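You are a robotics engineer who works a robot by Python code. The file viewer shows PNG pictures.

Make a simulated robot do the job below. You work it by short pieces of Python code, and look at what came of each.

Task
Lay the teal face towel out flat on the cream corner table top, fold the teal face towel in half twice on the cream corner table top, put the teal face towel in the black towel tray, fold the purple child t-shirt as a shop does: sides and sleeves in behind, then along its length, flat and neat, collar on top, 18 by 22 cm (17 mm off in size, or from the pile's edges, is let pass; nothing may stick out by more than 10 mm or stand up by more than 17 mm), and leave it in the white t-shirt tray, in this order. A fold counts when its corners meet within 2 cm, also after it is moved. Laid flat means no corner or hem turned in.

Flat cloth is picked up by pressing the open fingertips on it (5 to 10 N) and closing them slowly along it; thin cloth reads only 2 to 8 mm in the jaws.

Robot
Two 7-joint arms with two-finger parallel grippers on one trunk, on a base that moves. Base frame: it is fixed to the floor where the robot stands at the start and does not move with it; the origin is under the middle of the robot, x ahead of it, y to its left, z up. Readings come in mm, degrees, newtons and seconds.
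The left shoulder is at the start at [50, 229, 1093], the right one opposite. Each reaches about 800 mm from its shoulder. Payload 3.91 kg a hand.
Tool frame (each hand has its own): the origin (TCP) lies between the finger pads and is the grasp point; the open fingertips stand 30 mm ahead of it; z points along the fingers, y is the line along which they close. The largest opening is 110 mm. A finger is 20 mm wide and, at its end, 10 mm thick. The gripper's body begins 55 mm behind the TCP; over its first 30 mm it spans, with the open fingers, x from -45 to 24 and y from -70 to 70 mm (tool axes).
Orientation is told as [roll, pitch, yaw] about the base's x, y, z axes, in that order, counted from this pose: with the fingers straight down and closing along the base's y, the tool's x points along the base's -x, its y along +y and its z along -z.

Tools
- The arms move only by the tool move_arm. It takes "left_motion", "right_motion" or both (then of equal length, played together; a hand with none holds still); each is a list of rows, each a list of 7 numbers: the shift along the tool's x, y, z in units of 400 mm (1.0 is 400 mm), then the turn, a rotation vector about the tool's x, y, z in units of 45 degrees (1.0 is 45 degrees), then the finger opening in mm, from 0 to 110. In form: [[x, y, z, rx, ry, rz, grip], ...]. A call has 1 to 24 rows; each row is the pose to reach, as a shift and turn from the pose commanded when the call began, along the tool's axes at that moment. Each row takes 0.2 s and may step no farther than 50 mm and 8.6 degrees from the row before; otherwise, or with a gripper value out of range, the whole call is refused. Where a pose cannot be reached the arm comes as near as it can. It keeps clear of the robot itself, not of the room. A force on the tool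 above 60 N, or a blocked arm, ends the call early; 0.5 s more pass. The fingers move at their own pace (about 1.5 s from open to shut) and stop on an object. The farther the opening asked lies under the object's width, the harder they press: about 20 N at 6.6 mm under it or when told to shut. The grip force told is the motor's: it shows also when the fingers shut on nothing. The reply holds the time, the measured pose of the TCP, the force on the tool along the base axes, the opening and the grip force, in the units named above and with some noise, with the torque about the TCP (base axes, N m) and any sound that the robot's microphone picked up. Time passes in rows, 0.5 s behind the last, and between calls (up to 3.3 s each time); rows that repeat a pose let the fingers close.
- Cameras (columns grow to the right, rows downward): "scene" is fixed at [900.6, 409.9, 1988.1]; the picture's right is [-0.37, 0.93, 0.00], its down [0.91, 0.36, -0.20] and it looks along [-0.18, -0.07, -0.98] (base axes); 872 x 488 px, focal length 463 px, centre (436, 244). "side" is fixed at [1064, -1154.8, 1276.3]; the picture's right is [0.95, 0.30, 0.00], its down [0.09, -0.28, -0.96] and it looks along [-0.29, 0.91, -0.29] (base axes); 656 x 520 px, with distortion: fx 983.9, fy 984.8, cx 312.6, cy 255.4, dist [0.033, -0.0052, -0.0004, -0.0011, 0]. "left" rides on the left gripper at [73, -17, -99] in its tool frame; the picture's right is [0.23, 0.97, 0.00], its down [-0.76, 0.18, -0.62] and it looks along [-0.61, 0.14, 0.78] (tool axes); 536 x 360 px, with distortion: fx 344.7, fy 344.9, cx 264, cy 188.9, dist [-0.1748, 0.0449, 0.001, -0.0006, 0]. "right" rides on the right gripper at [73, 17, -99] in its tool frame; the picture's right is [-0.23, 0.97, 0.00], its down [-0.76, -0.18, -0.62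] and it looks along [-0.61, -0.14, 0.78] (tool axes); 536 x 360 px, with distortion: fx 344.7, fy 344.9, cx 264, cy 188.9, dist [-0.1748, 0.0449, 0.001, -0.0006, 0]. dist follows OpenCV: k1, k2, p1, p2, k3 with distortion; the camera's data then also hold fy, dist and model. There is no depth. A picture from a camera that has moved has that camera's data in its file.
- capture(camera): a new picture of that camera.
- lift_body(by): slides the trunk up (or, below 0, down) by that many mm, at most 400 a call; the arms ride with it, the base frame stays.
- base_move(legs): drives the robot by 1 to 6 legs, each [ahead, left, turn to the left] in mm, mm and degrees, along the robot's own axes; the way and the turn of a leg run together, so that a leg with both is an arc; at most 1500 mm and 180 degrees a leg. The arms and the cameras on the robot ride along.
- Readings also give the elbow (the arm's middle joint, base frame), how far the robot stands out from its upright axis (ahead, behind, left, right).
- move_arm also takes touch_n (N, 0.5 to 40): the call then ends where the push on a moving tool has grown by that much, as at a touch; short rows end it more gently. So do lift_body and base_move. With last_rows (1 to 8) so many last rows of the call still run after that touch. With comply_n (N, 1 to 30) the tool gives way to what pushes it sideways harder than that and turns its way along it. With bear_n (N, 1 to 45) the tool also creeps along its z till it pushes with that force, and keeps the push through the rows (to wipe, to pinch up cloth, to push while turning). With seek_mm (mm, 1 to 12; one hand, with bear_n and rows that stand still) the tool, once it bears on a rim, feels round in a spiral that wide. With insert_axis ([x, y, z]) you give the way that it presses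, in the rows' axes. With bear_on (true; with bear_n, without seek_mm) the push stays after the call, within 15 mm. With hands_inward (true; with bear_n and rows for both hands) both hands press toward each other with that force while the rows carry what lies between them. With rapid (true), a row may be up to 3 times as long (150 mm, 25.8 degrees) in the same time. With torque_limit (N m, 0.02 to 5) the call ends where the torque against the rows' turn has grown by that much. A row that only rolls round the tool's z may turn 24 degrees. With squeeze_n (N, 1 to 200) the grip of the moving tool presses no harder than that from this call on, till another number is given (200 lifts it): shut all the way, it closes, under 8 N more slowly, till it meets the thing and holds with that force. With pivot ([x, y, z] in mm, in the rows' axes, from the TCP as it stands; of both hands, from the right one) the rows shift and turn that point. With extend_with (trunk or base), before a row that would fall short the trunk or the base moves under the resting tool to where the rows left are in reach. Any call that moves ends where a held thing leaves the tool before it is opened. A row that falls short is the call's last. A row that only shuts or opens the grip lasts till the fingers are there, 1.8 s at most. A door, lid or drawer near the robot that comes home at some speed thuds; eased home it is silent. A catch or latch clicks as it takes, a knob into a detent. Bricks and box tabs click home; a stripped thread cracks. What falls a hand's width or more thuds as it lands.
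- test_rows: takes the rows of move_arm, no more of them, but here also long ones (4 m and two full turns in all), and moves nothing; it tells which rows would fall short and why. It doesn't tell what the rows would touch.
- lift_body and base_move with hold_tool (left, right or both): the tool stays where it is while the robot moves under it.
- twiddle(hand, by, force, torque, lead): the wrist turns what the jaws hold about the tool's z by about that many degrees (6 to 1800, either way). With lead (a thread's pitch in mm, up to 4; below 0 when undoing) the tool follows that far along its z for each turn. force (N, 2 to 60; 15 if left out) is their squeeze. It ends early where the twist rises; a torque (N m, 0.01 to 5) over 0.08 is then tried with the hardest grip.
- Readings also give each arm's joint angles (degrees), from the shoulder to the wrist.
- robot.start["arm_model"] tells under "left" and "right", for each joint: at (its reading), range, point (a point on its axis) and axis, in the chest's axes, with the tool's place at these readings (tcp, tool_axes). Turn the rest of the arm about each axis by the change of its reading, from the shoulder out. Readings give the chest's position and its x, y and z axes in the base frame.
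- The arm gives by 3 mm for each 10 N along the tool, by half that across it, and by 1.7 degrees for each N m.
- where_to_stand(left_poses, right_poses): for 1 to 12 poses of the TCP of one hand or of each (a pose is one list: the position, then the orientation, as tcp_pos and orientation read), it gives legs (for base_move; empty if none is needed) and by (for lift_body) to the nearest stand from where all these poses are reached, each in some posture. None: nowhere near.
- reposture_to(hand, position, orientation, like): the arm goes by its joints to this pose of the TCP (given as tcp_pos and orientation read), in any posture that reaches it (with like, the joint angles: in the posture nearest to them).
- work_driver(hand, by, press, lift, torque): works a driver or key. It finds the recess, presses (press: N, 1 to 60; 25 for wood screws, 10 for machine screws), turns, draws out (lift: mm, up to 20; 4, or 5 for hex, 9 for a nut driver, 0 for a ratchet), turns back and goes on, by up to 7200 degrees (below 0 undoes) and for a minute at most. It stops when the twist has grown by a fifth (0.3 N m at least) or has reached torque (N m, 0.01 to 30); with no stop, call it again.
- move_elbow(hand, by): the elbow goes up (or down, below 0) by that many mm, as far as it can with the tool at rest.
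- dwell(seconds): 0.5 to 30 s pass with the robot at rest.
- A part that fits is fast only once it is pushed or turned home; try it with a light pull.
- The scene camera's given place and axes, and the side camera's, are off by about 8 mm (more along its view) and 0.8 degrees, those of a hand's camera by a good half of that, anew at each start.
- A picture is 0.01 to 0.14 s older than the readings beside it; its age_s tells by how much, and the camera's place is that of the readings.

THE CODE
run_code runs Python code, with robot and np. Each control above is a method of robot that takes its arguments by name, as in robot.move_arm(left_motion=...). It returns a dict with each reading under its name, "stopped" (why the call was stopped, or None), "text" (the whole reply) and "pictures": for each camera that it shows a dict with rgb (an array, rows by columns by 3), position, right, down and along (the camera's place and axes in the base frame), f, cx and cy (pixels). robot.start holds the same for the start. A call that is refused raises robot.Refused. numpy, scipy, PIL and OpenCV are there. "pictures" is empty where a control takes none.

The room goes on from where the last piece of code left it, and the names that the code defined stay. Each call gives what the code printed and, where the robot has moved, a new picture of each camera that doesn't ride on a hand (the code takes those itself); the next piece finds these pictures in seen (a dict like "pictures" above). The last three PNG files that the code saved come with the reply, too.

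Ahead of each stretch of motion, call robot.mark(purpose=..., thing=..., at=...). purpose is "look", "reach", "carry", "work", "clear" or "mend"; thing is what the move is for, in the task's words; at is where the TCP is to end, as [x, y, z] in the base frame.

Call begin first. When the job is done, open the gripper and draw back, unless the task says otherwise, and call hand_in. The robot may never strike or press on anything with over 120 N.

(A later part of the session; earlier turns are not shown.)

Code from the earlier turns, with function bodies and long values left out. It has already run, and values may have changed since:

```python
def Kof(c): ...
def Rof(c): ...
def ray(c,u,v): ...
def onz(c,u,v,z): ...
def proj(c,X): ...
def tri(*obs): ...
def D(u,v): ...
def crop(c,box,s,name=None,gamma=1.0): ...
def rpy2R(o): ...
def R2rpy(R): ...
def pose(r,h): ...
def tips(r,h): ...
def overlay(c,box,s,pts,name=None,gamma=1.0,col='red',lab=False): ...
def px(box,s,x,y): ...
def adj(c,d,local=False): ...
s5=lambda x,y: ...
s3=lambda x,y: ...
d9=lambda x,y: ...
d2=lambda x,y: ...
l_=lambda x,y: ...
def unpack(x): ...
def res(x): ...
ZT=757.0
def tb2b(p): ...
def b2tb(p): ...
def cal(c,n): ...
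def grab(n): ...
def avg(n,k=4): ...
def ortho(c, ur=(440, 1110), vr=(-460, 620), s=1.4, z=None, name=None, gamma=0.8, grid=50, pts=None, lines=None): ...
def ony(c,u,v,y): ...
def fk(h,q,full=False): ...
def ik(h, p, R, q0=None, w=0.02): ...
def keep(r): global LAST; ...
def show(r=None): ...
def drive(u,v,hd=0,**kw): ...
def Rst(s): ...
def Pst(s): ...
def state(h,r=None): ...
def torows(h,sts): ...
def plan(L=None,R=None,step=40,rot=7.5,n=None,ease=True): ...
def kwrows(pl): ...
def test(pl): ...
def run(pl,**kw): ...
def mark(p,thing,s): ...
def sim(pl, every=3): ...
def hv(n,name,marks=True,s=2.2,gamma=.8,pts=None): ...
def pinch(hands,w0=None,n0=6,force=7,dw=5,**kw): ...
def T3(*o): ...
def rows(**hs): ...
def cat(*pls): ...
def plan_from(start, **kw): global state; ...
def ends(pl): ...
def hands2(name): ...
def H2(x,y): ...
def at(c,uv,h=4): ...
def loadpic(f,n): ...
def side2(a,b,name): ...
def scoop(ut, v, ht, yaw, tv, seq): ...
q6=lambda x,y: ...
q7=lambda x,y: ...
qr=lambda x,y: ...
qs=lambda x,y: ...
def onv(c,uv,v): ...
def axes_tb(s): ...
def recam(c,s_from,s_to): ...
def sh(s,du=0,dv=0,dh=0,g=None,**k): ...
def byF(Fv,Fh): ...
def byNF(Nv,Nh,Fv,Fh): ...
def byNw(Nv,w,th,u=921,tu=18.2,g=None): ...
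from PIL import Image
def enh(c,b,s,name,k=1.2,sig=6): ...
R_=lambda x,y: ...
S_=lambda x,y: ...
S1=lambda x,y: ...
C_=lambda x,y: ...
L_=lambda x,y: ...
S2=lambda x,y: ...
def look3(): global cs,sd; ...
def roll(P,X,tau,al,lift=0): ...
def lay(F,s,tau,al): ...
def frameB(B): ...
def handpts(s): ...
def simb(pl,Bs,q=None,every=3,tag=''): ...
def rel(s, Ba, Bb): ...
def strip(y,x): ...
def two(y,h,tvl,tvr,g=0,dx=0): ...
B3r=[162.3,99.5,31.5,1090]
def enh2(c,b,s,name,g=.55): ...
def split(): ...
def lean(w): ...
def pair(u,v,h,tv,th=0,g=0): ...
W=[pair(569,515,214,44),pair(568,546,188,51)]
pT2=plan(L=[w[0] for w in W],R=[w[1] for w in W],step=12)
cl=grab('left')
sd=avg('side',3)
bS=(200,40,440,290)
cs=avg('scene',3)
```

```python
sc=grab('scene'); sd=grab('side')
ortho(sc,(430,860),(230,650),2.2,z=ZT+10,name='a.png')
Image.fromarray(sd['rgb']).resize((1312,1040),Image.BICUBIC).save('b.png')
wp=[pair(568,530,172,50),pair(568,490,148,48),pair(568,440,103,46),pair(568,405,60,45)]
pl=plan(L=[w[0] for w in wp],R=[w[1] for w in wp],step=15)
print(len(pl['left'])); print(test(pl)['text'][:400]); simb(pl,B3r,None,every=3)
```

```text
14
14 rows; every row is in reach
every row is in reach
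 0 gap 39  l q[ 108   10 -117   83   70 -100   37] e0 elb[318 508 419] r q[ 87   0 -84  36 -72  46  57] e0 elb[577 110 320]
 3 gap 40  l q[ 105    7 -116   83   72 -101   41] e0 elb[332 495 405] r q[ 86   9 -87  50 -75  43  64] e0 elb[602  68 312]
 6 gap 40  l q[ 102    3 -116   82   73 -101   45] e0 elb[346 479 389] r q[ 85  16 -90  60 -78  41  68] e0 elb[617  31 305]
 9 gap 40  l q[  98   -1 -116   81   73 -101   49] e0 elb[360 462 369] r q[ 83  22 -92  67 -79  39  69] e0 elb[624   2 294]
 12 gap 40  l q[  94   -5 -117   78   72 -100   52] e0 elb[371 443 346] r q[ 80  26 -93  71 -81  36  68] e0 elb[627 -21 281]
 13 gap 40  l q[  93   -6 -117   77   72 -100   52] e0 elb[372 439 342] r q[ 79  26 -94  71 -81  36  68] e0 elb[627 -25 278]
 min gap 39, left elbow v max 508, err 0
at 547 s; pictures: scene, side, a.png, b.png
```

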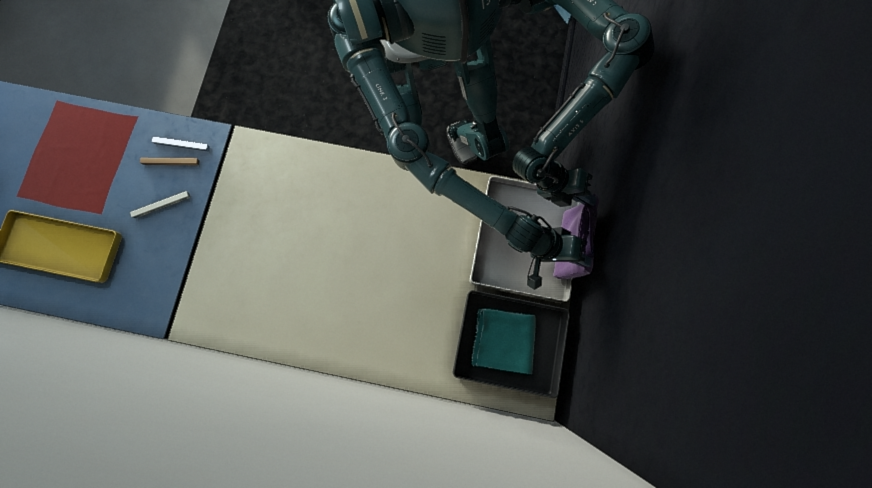

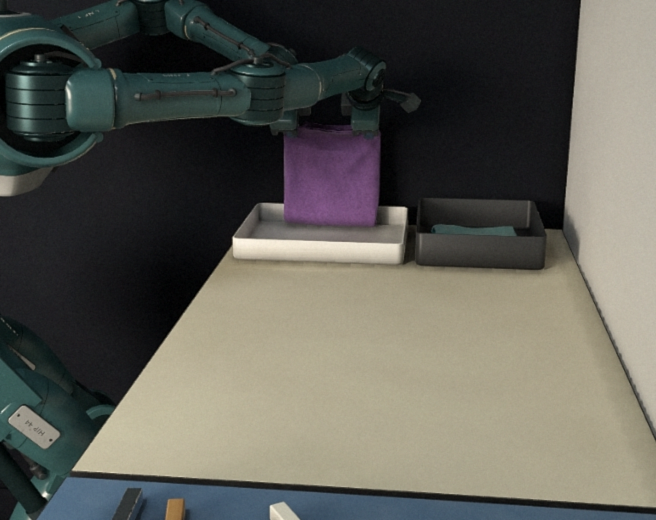

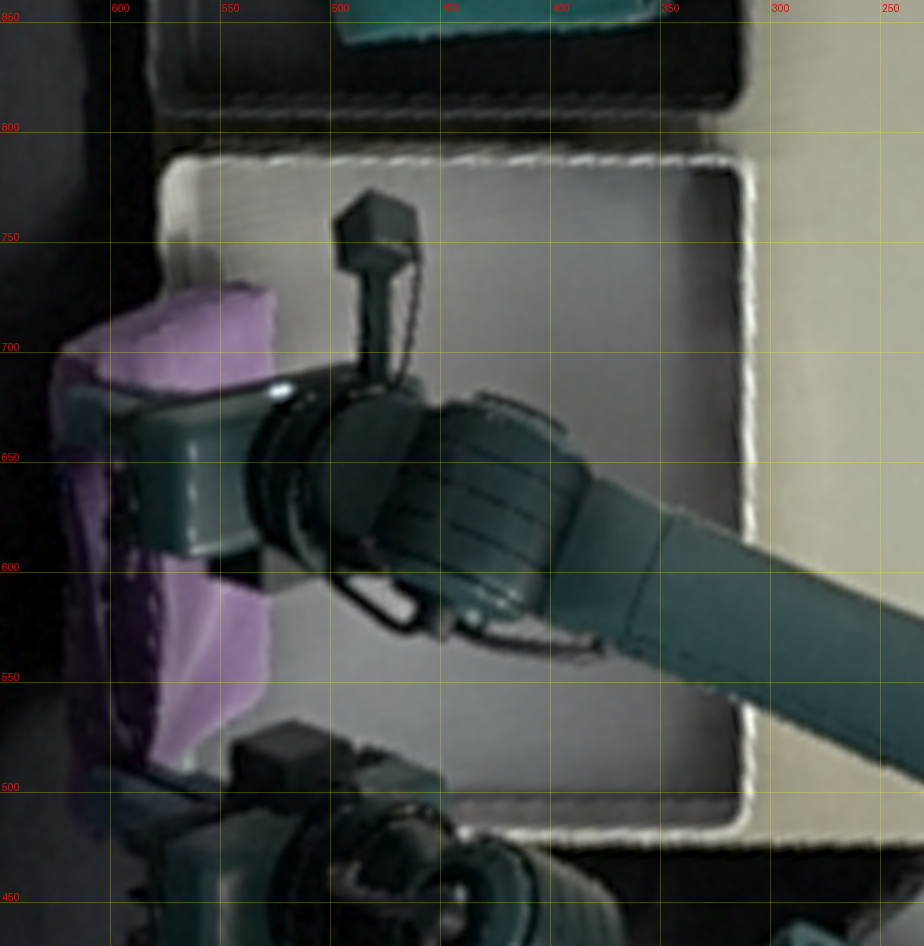

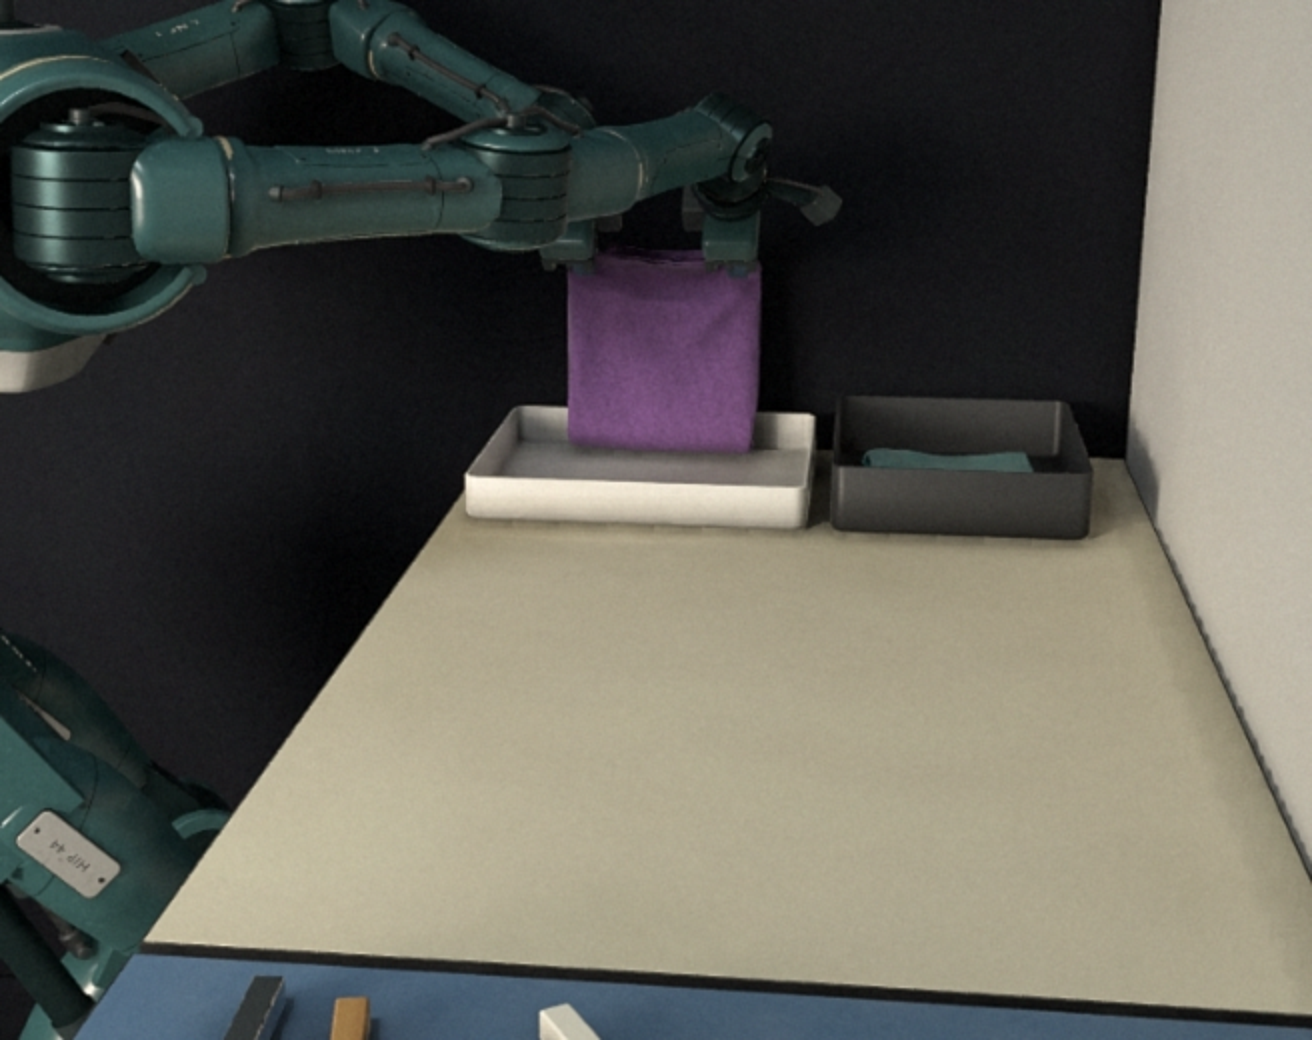

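```python
wp=[pair(568,530,172,50),pair(568,490,146,48),pair(568,448,108,46)]
pl=plan(L=[w[0] for w in wp],R=[w[1] for w in wp],step=15)
mark('carry','purple child t-shirt',pair(568,382,27,44)[0])
r=run(pl); show()
sc=grab('scene'); sd=grab('side')
ortho(sc,(430,860),(230,650),2.2,z=ZT+10,name='a.png')
L=grab('left'); R=grab('right')
Image.fromarray(np.vstack([L['rgb'],R['rgb']])).resize((536*2,720*2),Image.BICUBIC).save('b.png')
enh2(sd,(220,100,440,290),5,'c.png')
```

```text
t 549.4 stop: None base [142.7, 129.0, 41.8] chest [ 162.3    99.74 1089.4 ]
  left tip [568.17 448.04 108.4 ] rpy [46.1   0.2   0.22] w 5.9 gf 7.1 F [-0.72 -0.58  0.2 ] elb [ 356.  466. 1135.] q [ 100.   -0. -116.   81.   74. -100.   48.]
  right tip [712.36 456.39 110.7 ] rpy [-46.1    0.2  179.82] w 6.6 gf 16.0 F [0.78 1.49 1.  ] elb [ 623.   13. 1059.] q [ 84.  20. -94.  64. -77.  38.  69.]
at 552 s; pictures: scene, side, a.png, b.png, c.png
```

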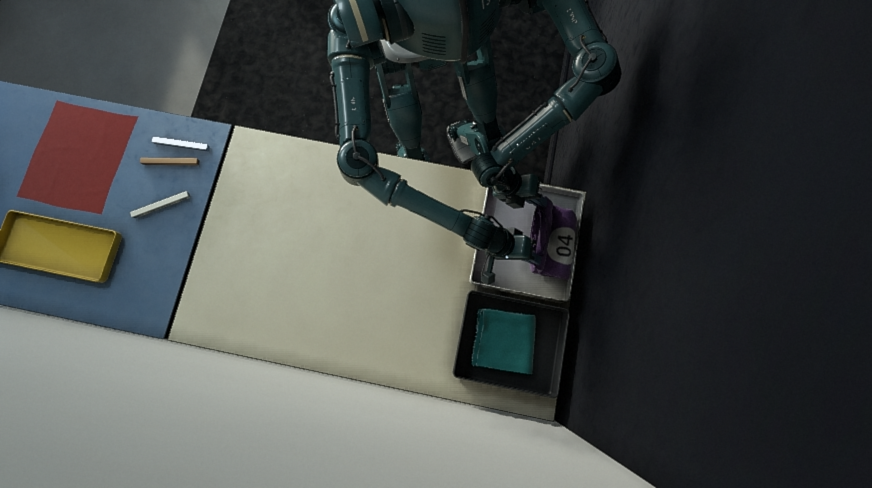

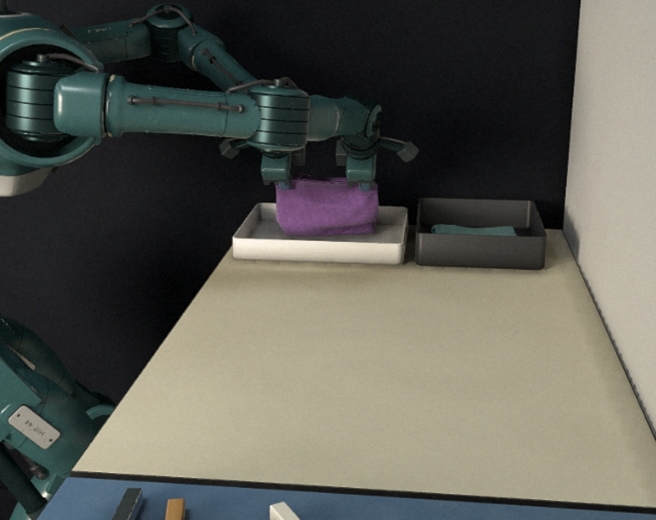

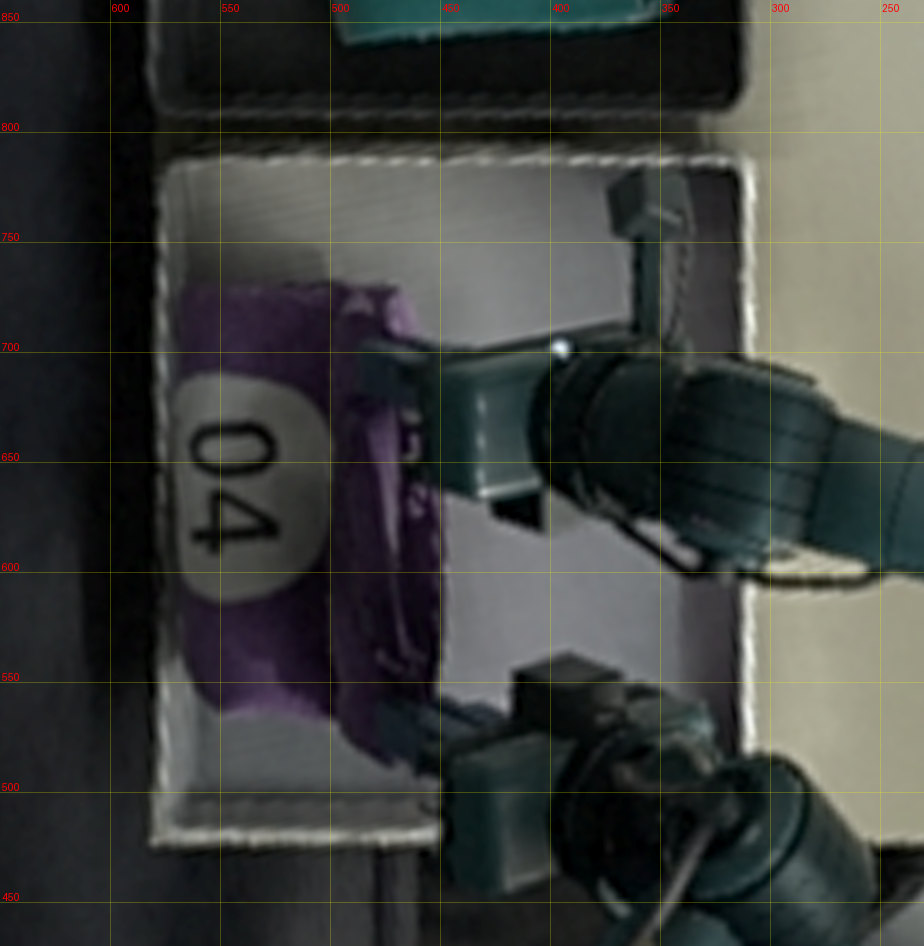

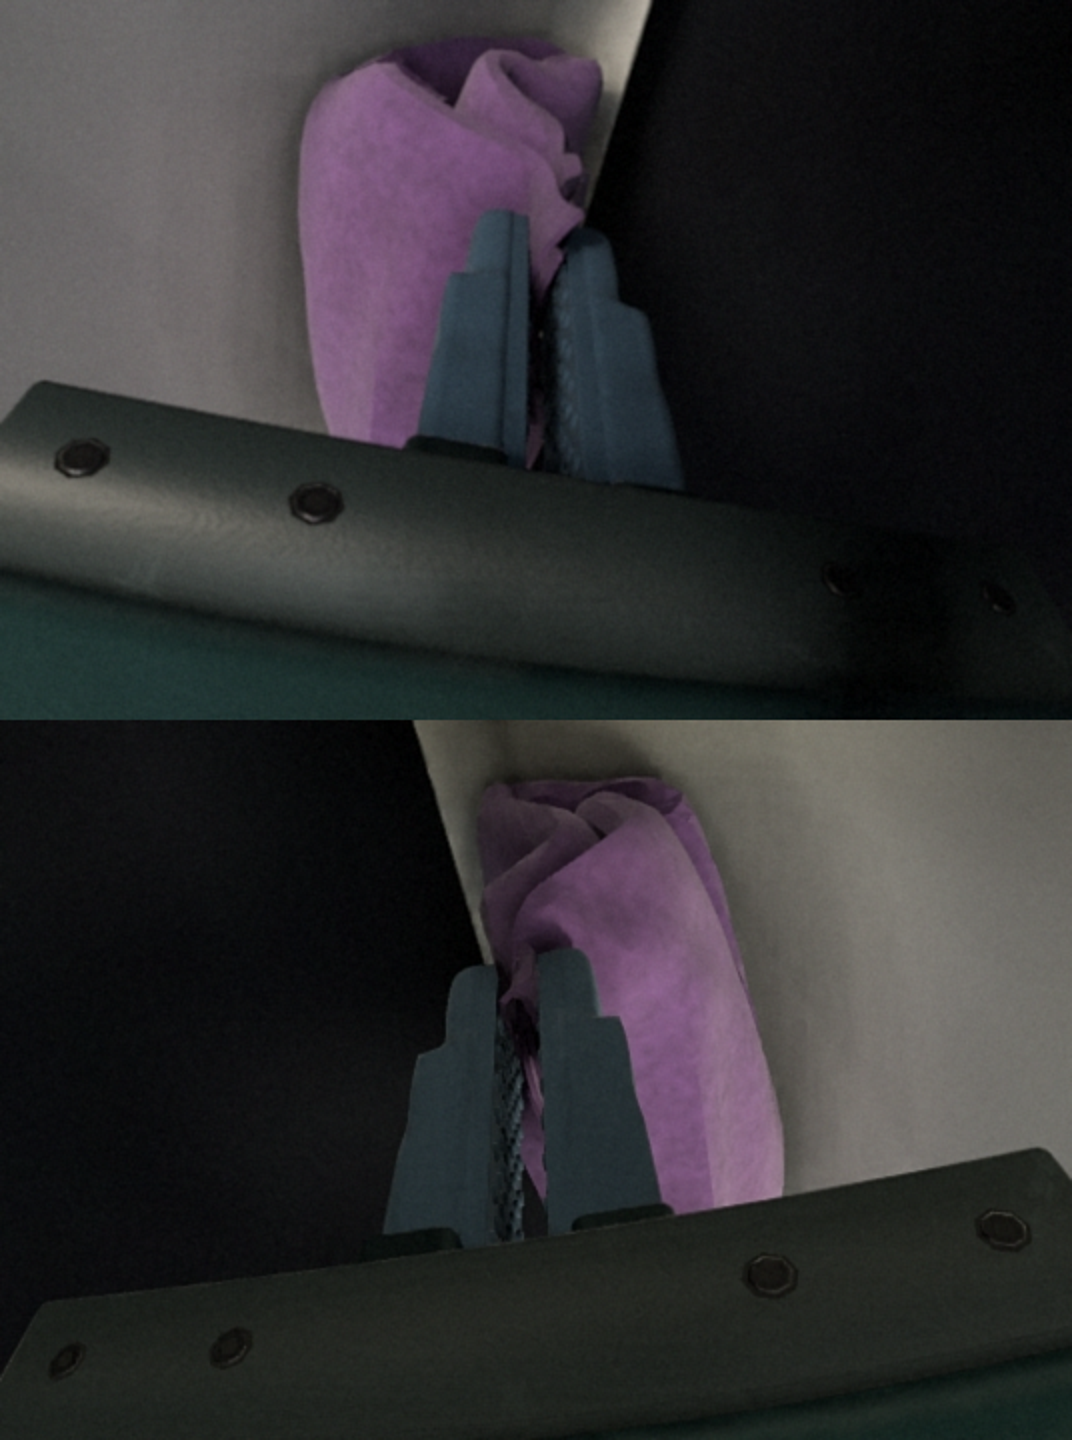

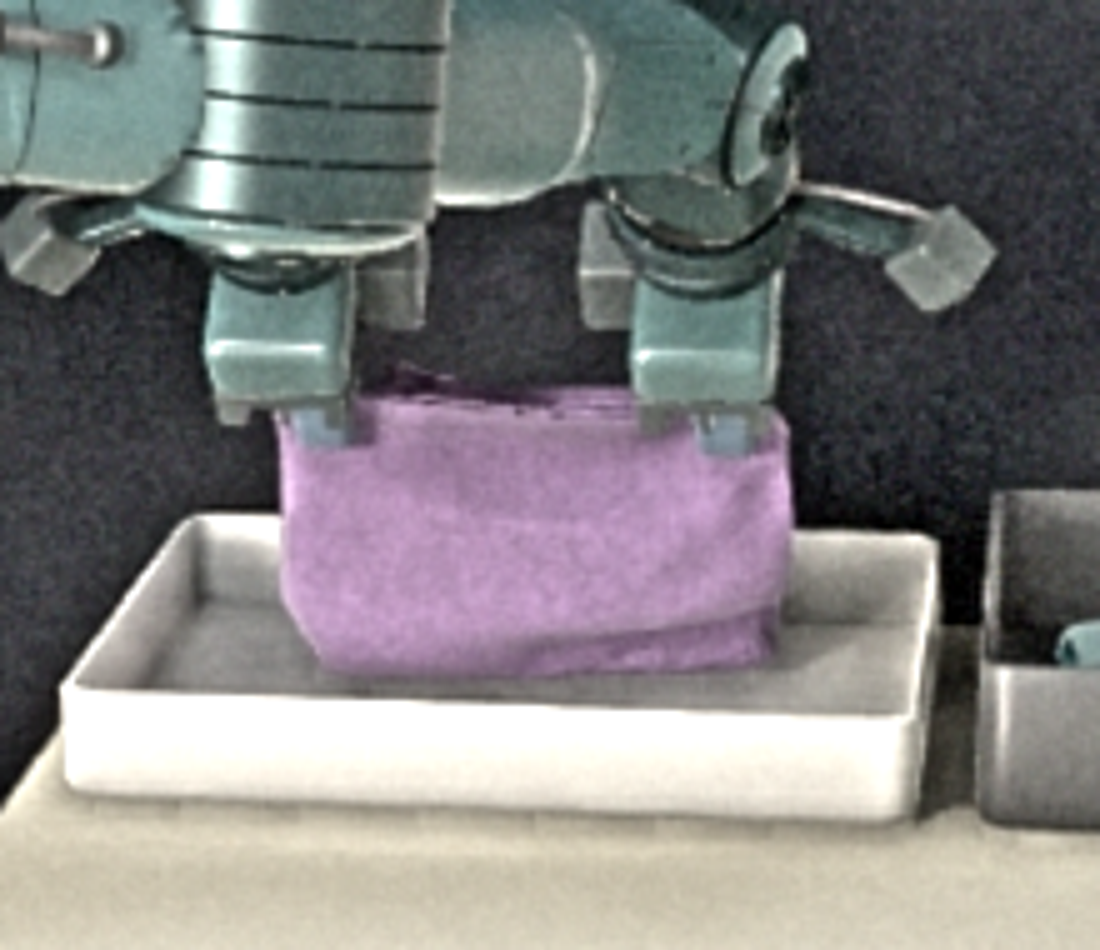

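```python
wp=[pair(570,415,74,45),pair(572,392,42,44)]
pl=plan(L=[w[0] for w in wp],R=[w[1] for w in wp],step=14)
print(test(pl)['text'][:100]); simb(pl,B3r,None,every=0)
r=run(pl); show()
sc=grab('scene'); sd=grab('side')
ortho(sc,(430,860),(230,650),2.2,z=ZT+15,name='a.png',gamma=.6)
L=grab('left'); R=grab('right')
Image.fromarray(np.vstack([L['rgb'],R['rgb']])).resize((536*2,720*2),Image.BICUBIC).save('b.png')
enh2(sd,(220,100,440,290),5,'c.png')
```

```text
8 rows; every row is in reach
every row is in reach
 min gap 40, left elbow v max 463, err 0
t 554.4 stop: None base [142.7, 129.0, 41.8] chest [ 162.19   99.66 1089.5 ]
  left tip [571.86 391.62  41.98] rpy [43.9  -0.1  -0.18] w 5.9 gf 7.2 F [-1.01 -0.53  0.4 ] elb [ 376.  428. 1086.] q [  91.   -8. -117.   74.   71.  -98.   53.]
  right tip [714.48 401.18  45.07] rpy [ -44.4     0.1  -179.78] w 6.6 gf 16.1 F [0.8  1.07 0.7 ] elb [ 628.  -31. 1031.] q [ 79.  28. -96.  72. -79.  34.  66.]
at 555 s; pictures: scene, side, a.png, b.png, c.png
```

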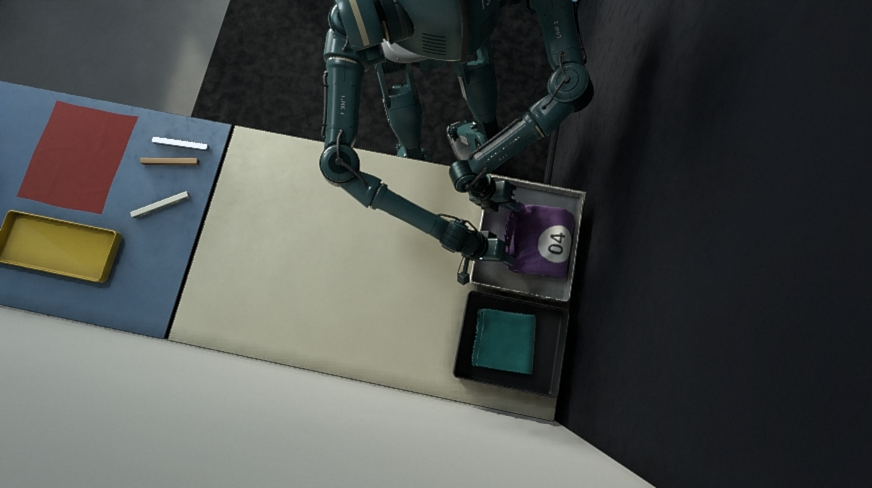

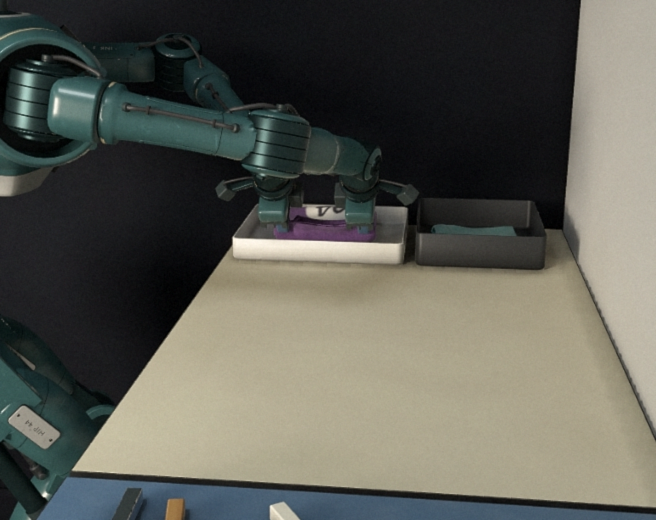

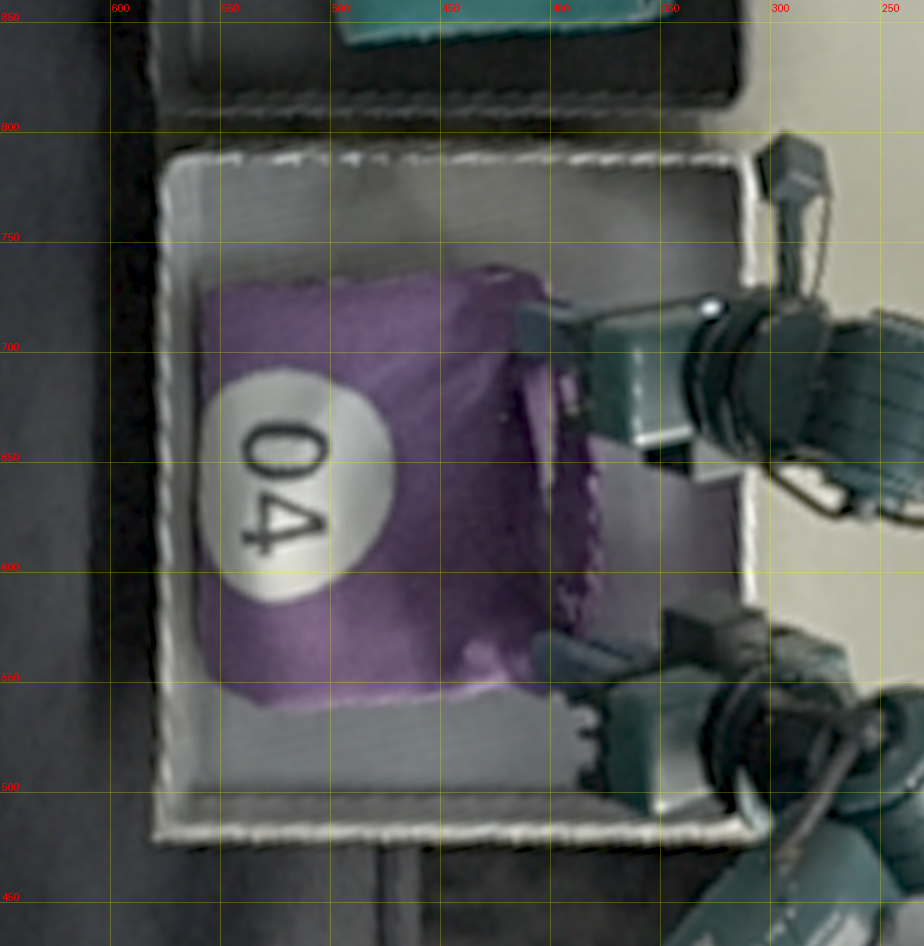

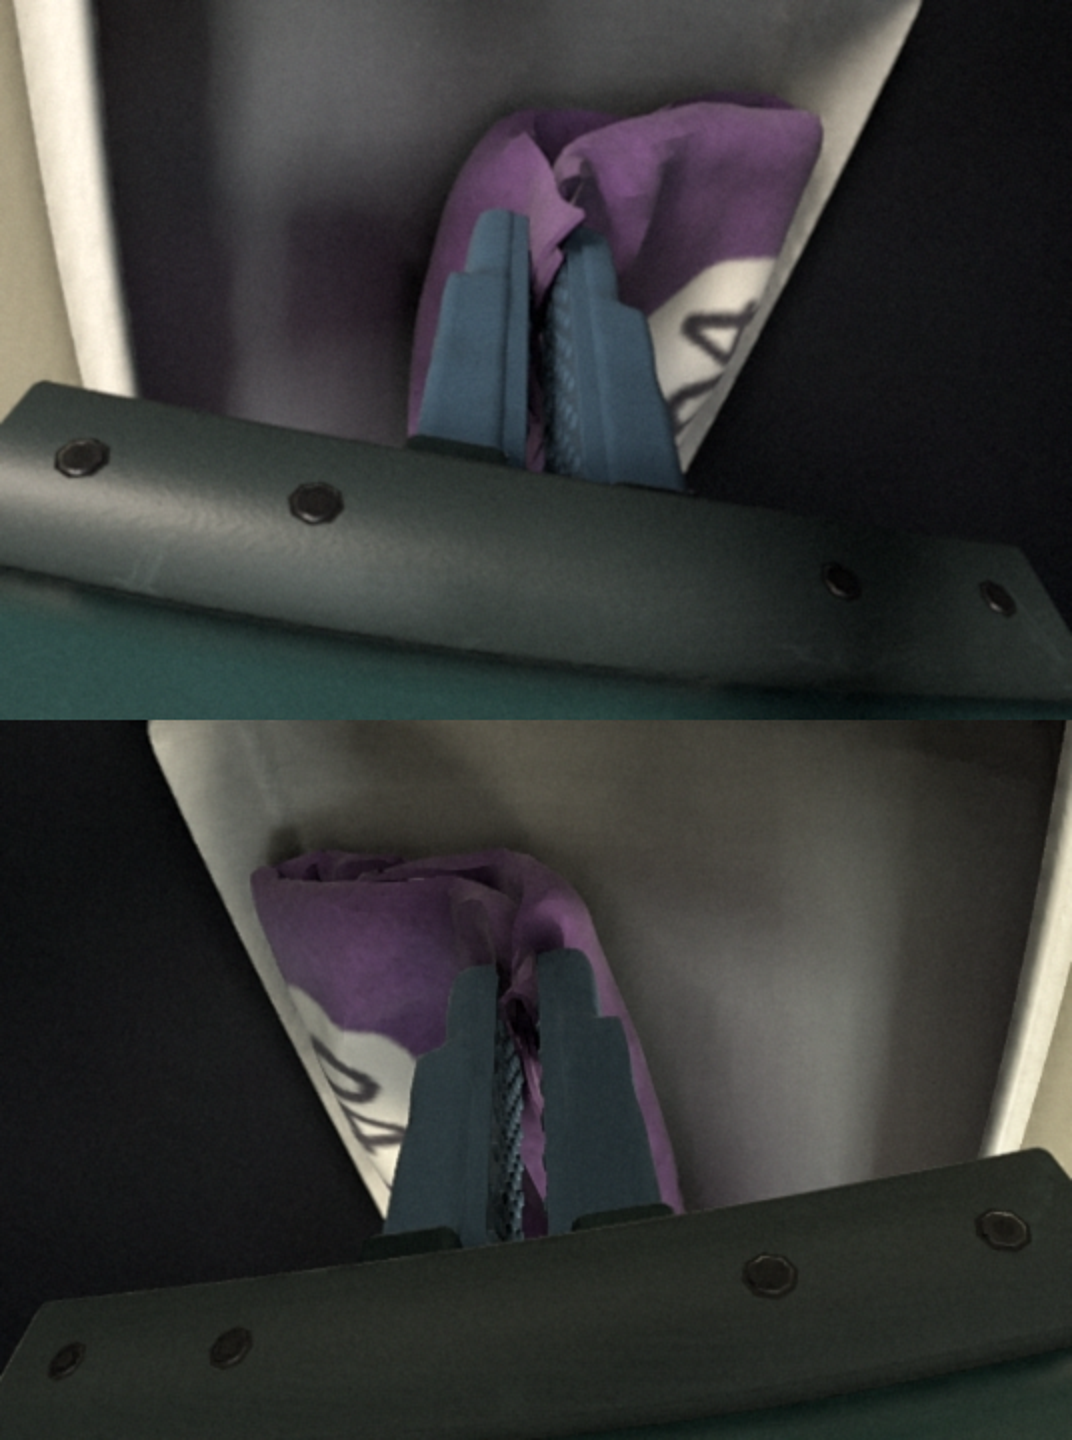

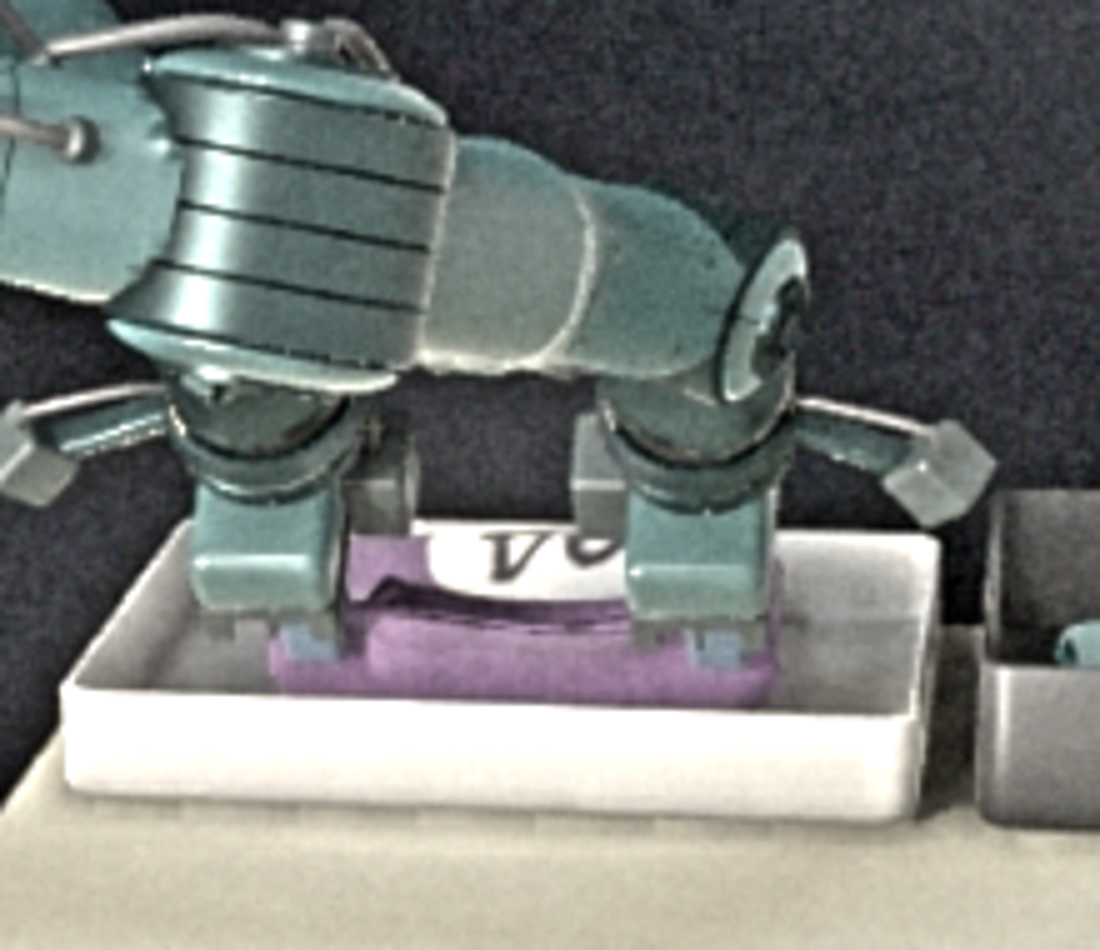

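```python
sc=avg('scene',12); sd=avg('side',12)
ortho(sc,(520,770),(320,590),4.2,z=ZT+25,name='a.png',gamma=.45,grid=25)
enh2(sd,(262,190,392,250),9,'c.png')
```

```text
at 555 s; pictures: a.png, c.png
```

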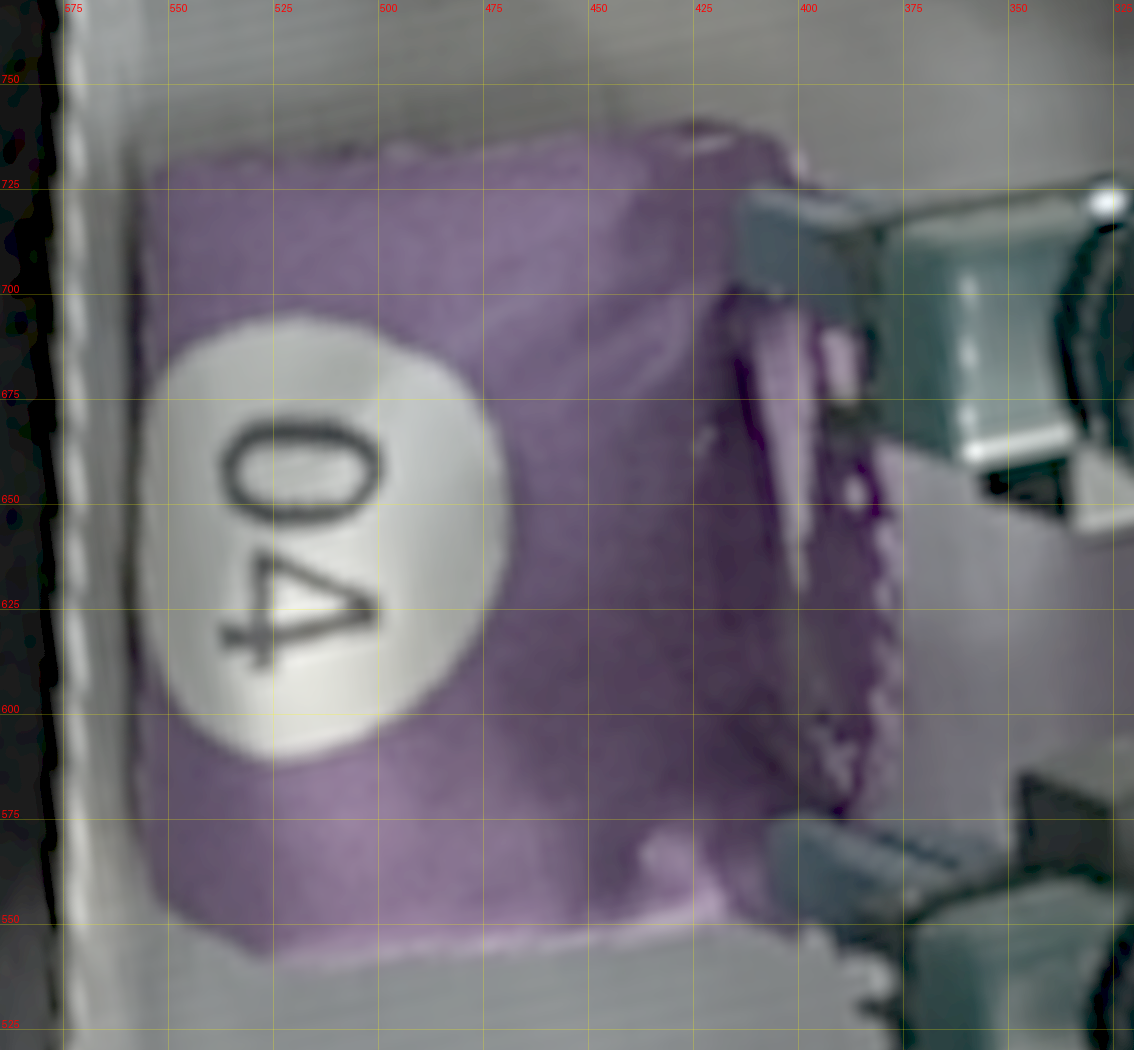

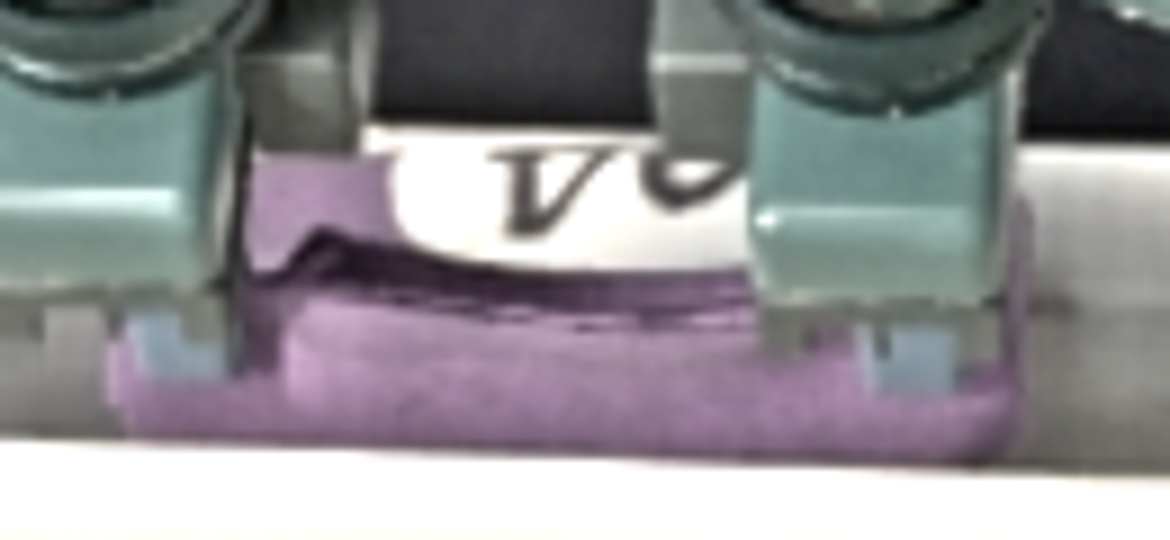

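```python
wp=[pair(573,378,26,46)]
pl=plan(L=[w[0] for w in wp],R=[w[1] for w in wp],step=7)
print(test(pl)['text'][:100]); simb(pl,B3r,None,every=0)
r=run(pl); show()
sc=avg('scene',6); sd=avg('side',6)
ortho(sc,(520,770),(300,590),4,z=ZT+25,name='a.png',gamma=.45,grid=25)
L=grab('left'); R=grab('right')
Image.fromarray(np.vstack([L['rgb'],R['rgb']])).resize((536*2,720*2),Image.BICUBIC).save('b.png')
enh2(sd,(242,180,412,270),7,'c.png')
```

```text
5 rows; every row is in reach
every row is in reach
 min gap 40, left elbow v max 426, err 0
t 556.6 stop: None base [142.7, 129.0, 41.8] chest [ 162.29   99.64 1089.5 ]
  left tip [573.19 377.79  26.34] rpy [46.2   0.1  -0.18] w 5.9 gf 6.7 F [-0.8  -0.47  0.4 ] elb [ 382.  408. 1071.] q [  88.  -12. -119.   70.   70.  -99.   54.]
  right tip [717.21 385.88  29.51] rpy [ -45.6     0.   -179.88] w 6.6 gf 16.1 F [1.13 1.73 1.3 ] elb [ 627.  -46. 1020.] q [ 76.  30. -95.  73. -79.  32.  63.]
at 557 s; pictures: scene, side, a.png, b.png, c.png
```

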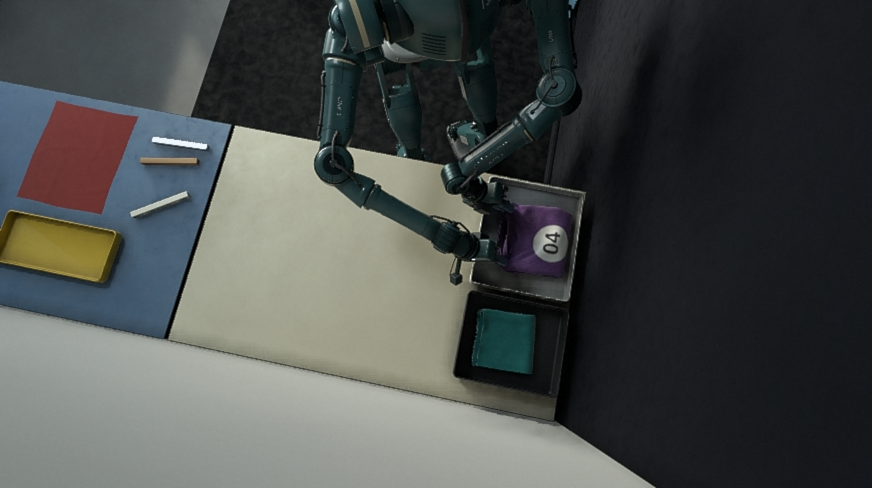

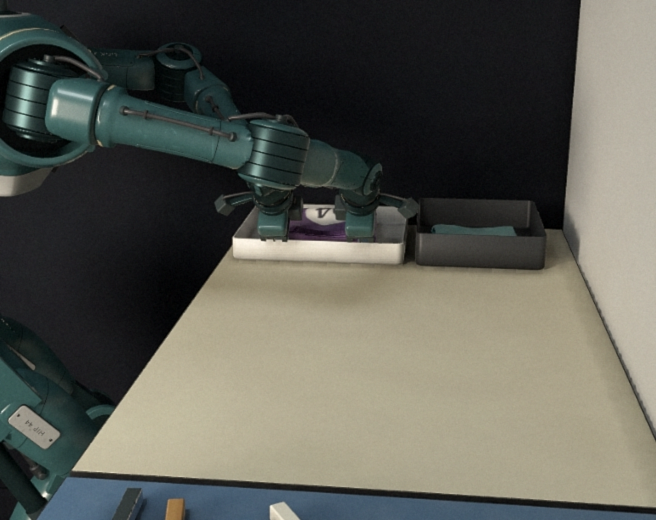

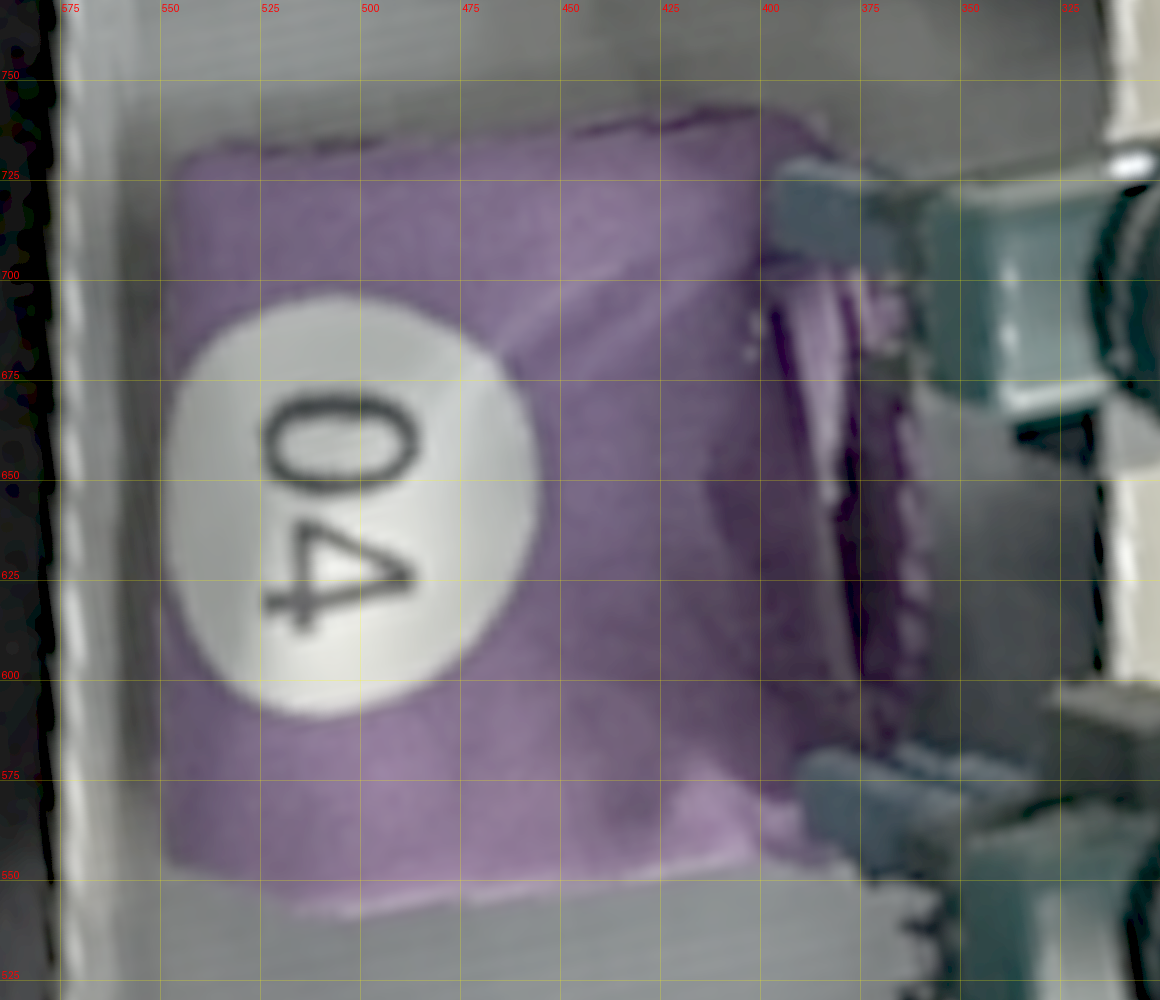

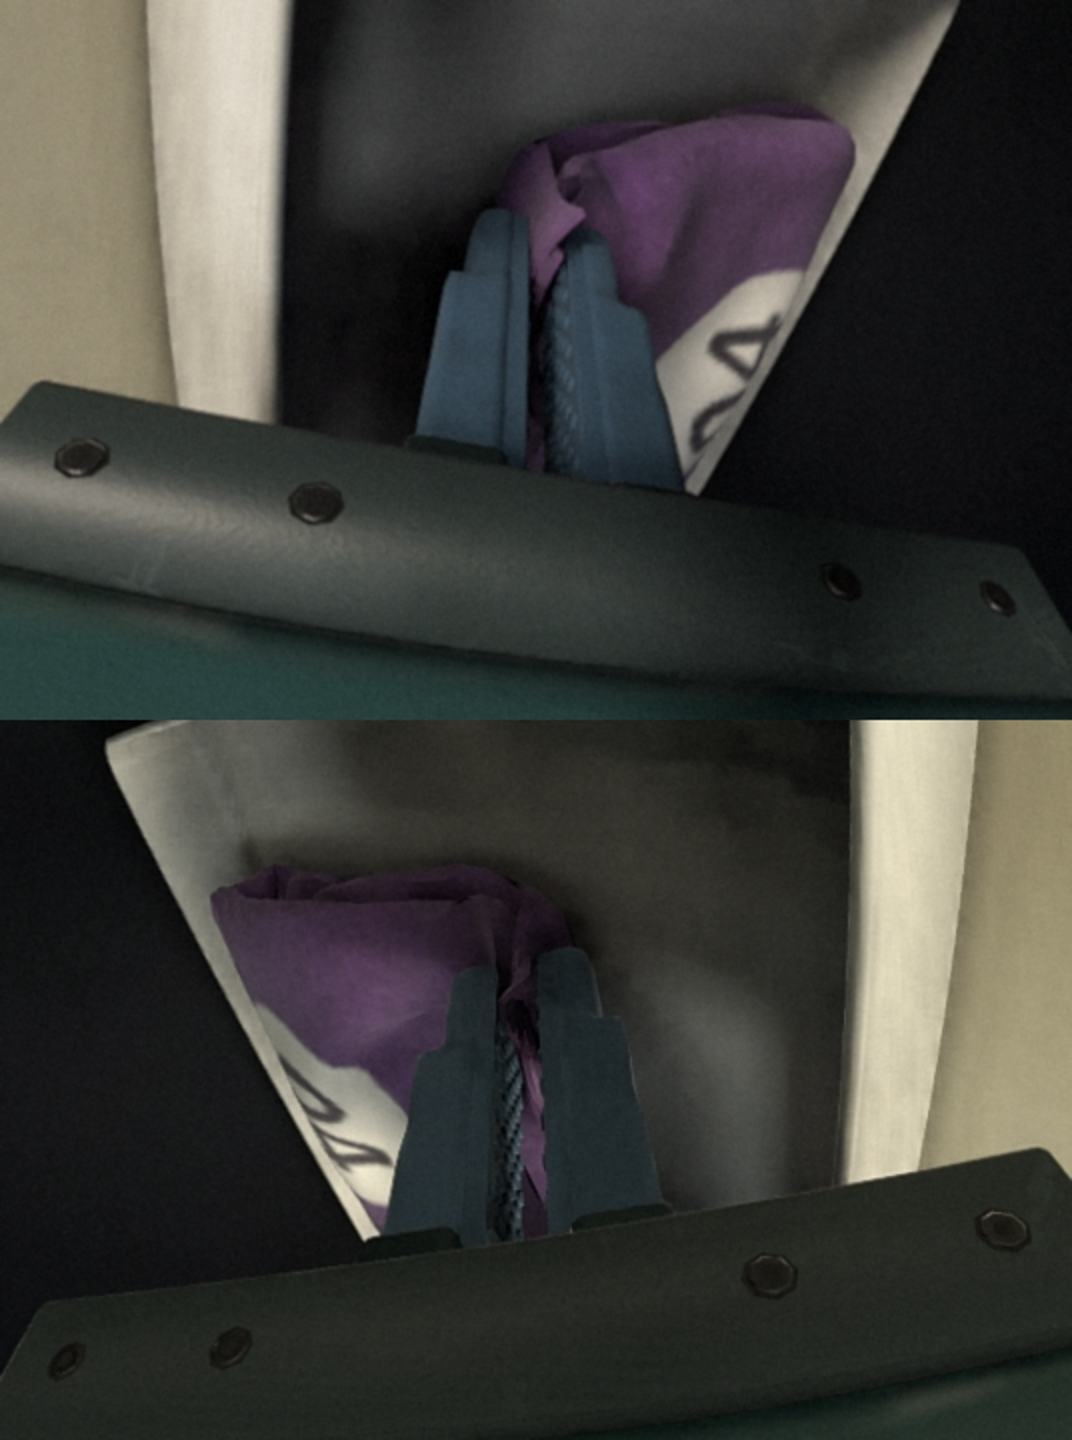

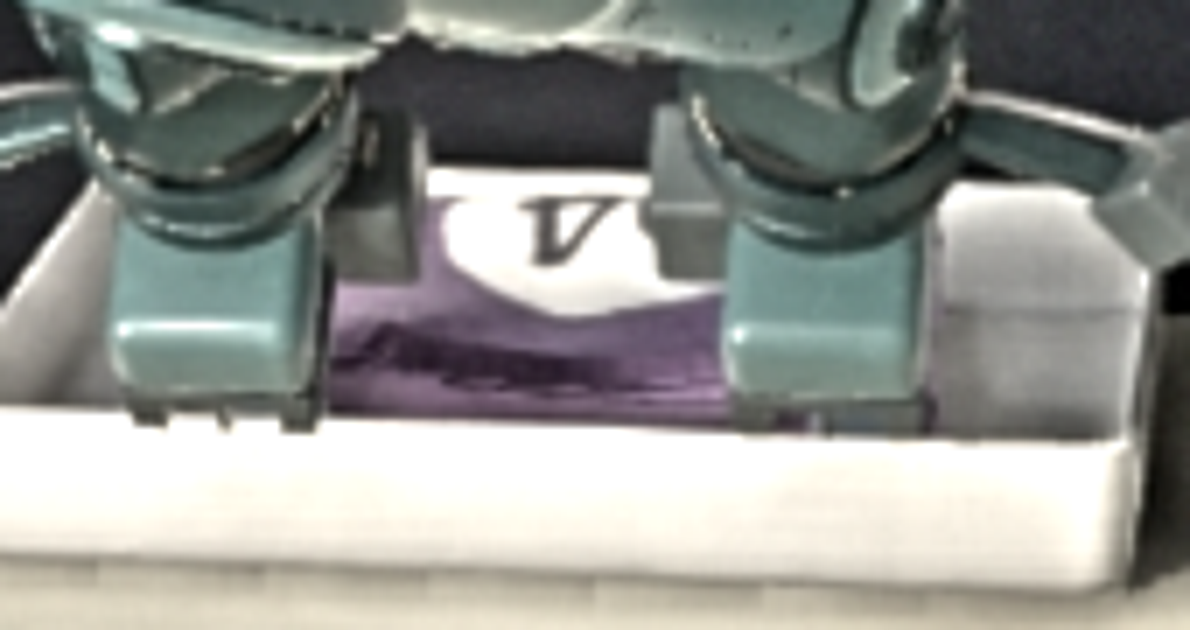

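```python
l=[566.5,379,24,0,0,46,0]; r_=[710,381,27,-180,0,46,0]
pl=plan(L=[l],R=[r_],step=4)
print(test(pl)['text'][:100]); simb(pl,B3r,None,every=0)
r=run(pl); show()
sc=avg('scene',6); sd=avg('side',6)
ortho(sc,(520,770),(300,590),4,z=ZT+25,name='a.png',gamma=.45,grid=25)
L=grab('left'); R=grab('right')
Image.fromarray(np.vstack([L['rgb'],R['rgb']])).resize((536*2,720*2),Image.BICUBIC).save('b.png')
```

```text
4 rows; every row is in reach
every row is in reach
 min gap 40, left elbow v max 413, err 0
t 557.9 stop: None base [142.7, 129.0, 41.8] chest [ 162.21   99.75 1088.4 ]
  left tip [565.85 379.05  24.2 ] rpy [46.1   0.1   0.22] w 5.9 gf 7.1 F [-0.52 -0.62  0.4 ] elb [ 382.  412. 1074.] q [  89.  -12. -120.   72.   71.  -99.   55.]
  right tip [709.86 381.32  27.  ] rpy [-46.1   -0.1  179.72] w 6.6 gf 16.5 F [0.83 1.78 1.1 ] elb [ 627.  -54. 1021.] q [ 76.  32. -96.  76. -81.  30.  66.]
at 558 s; pictures: scene, side, a.png, b.png
```

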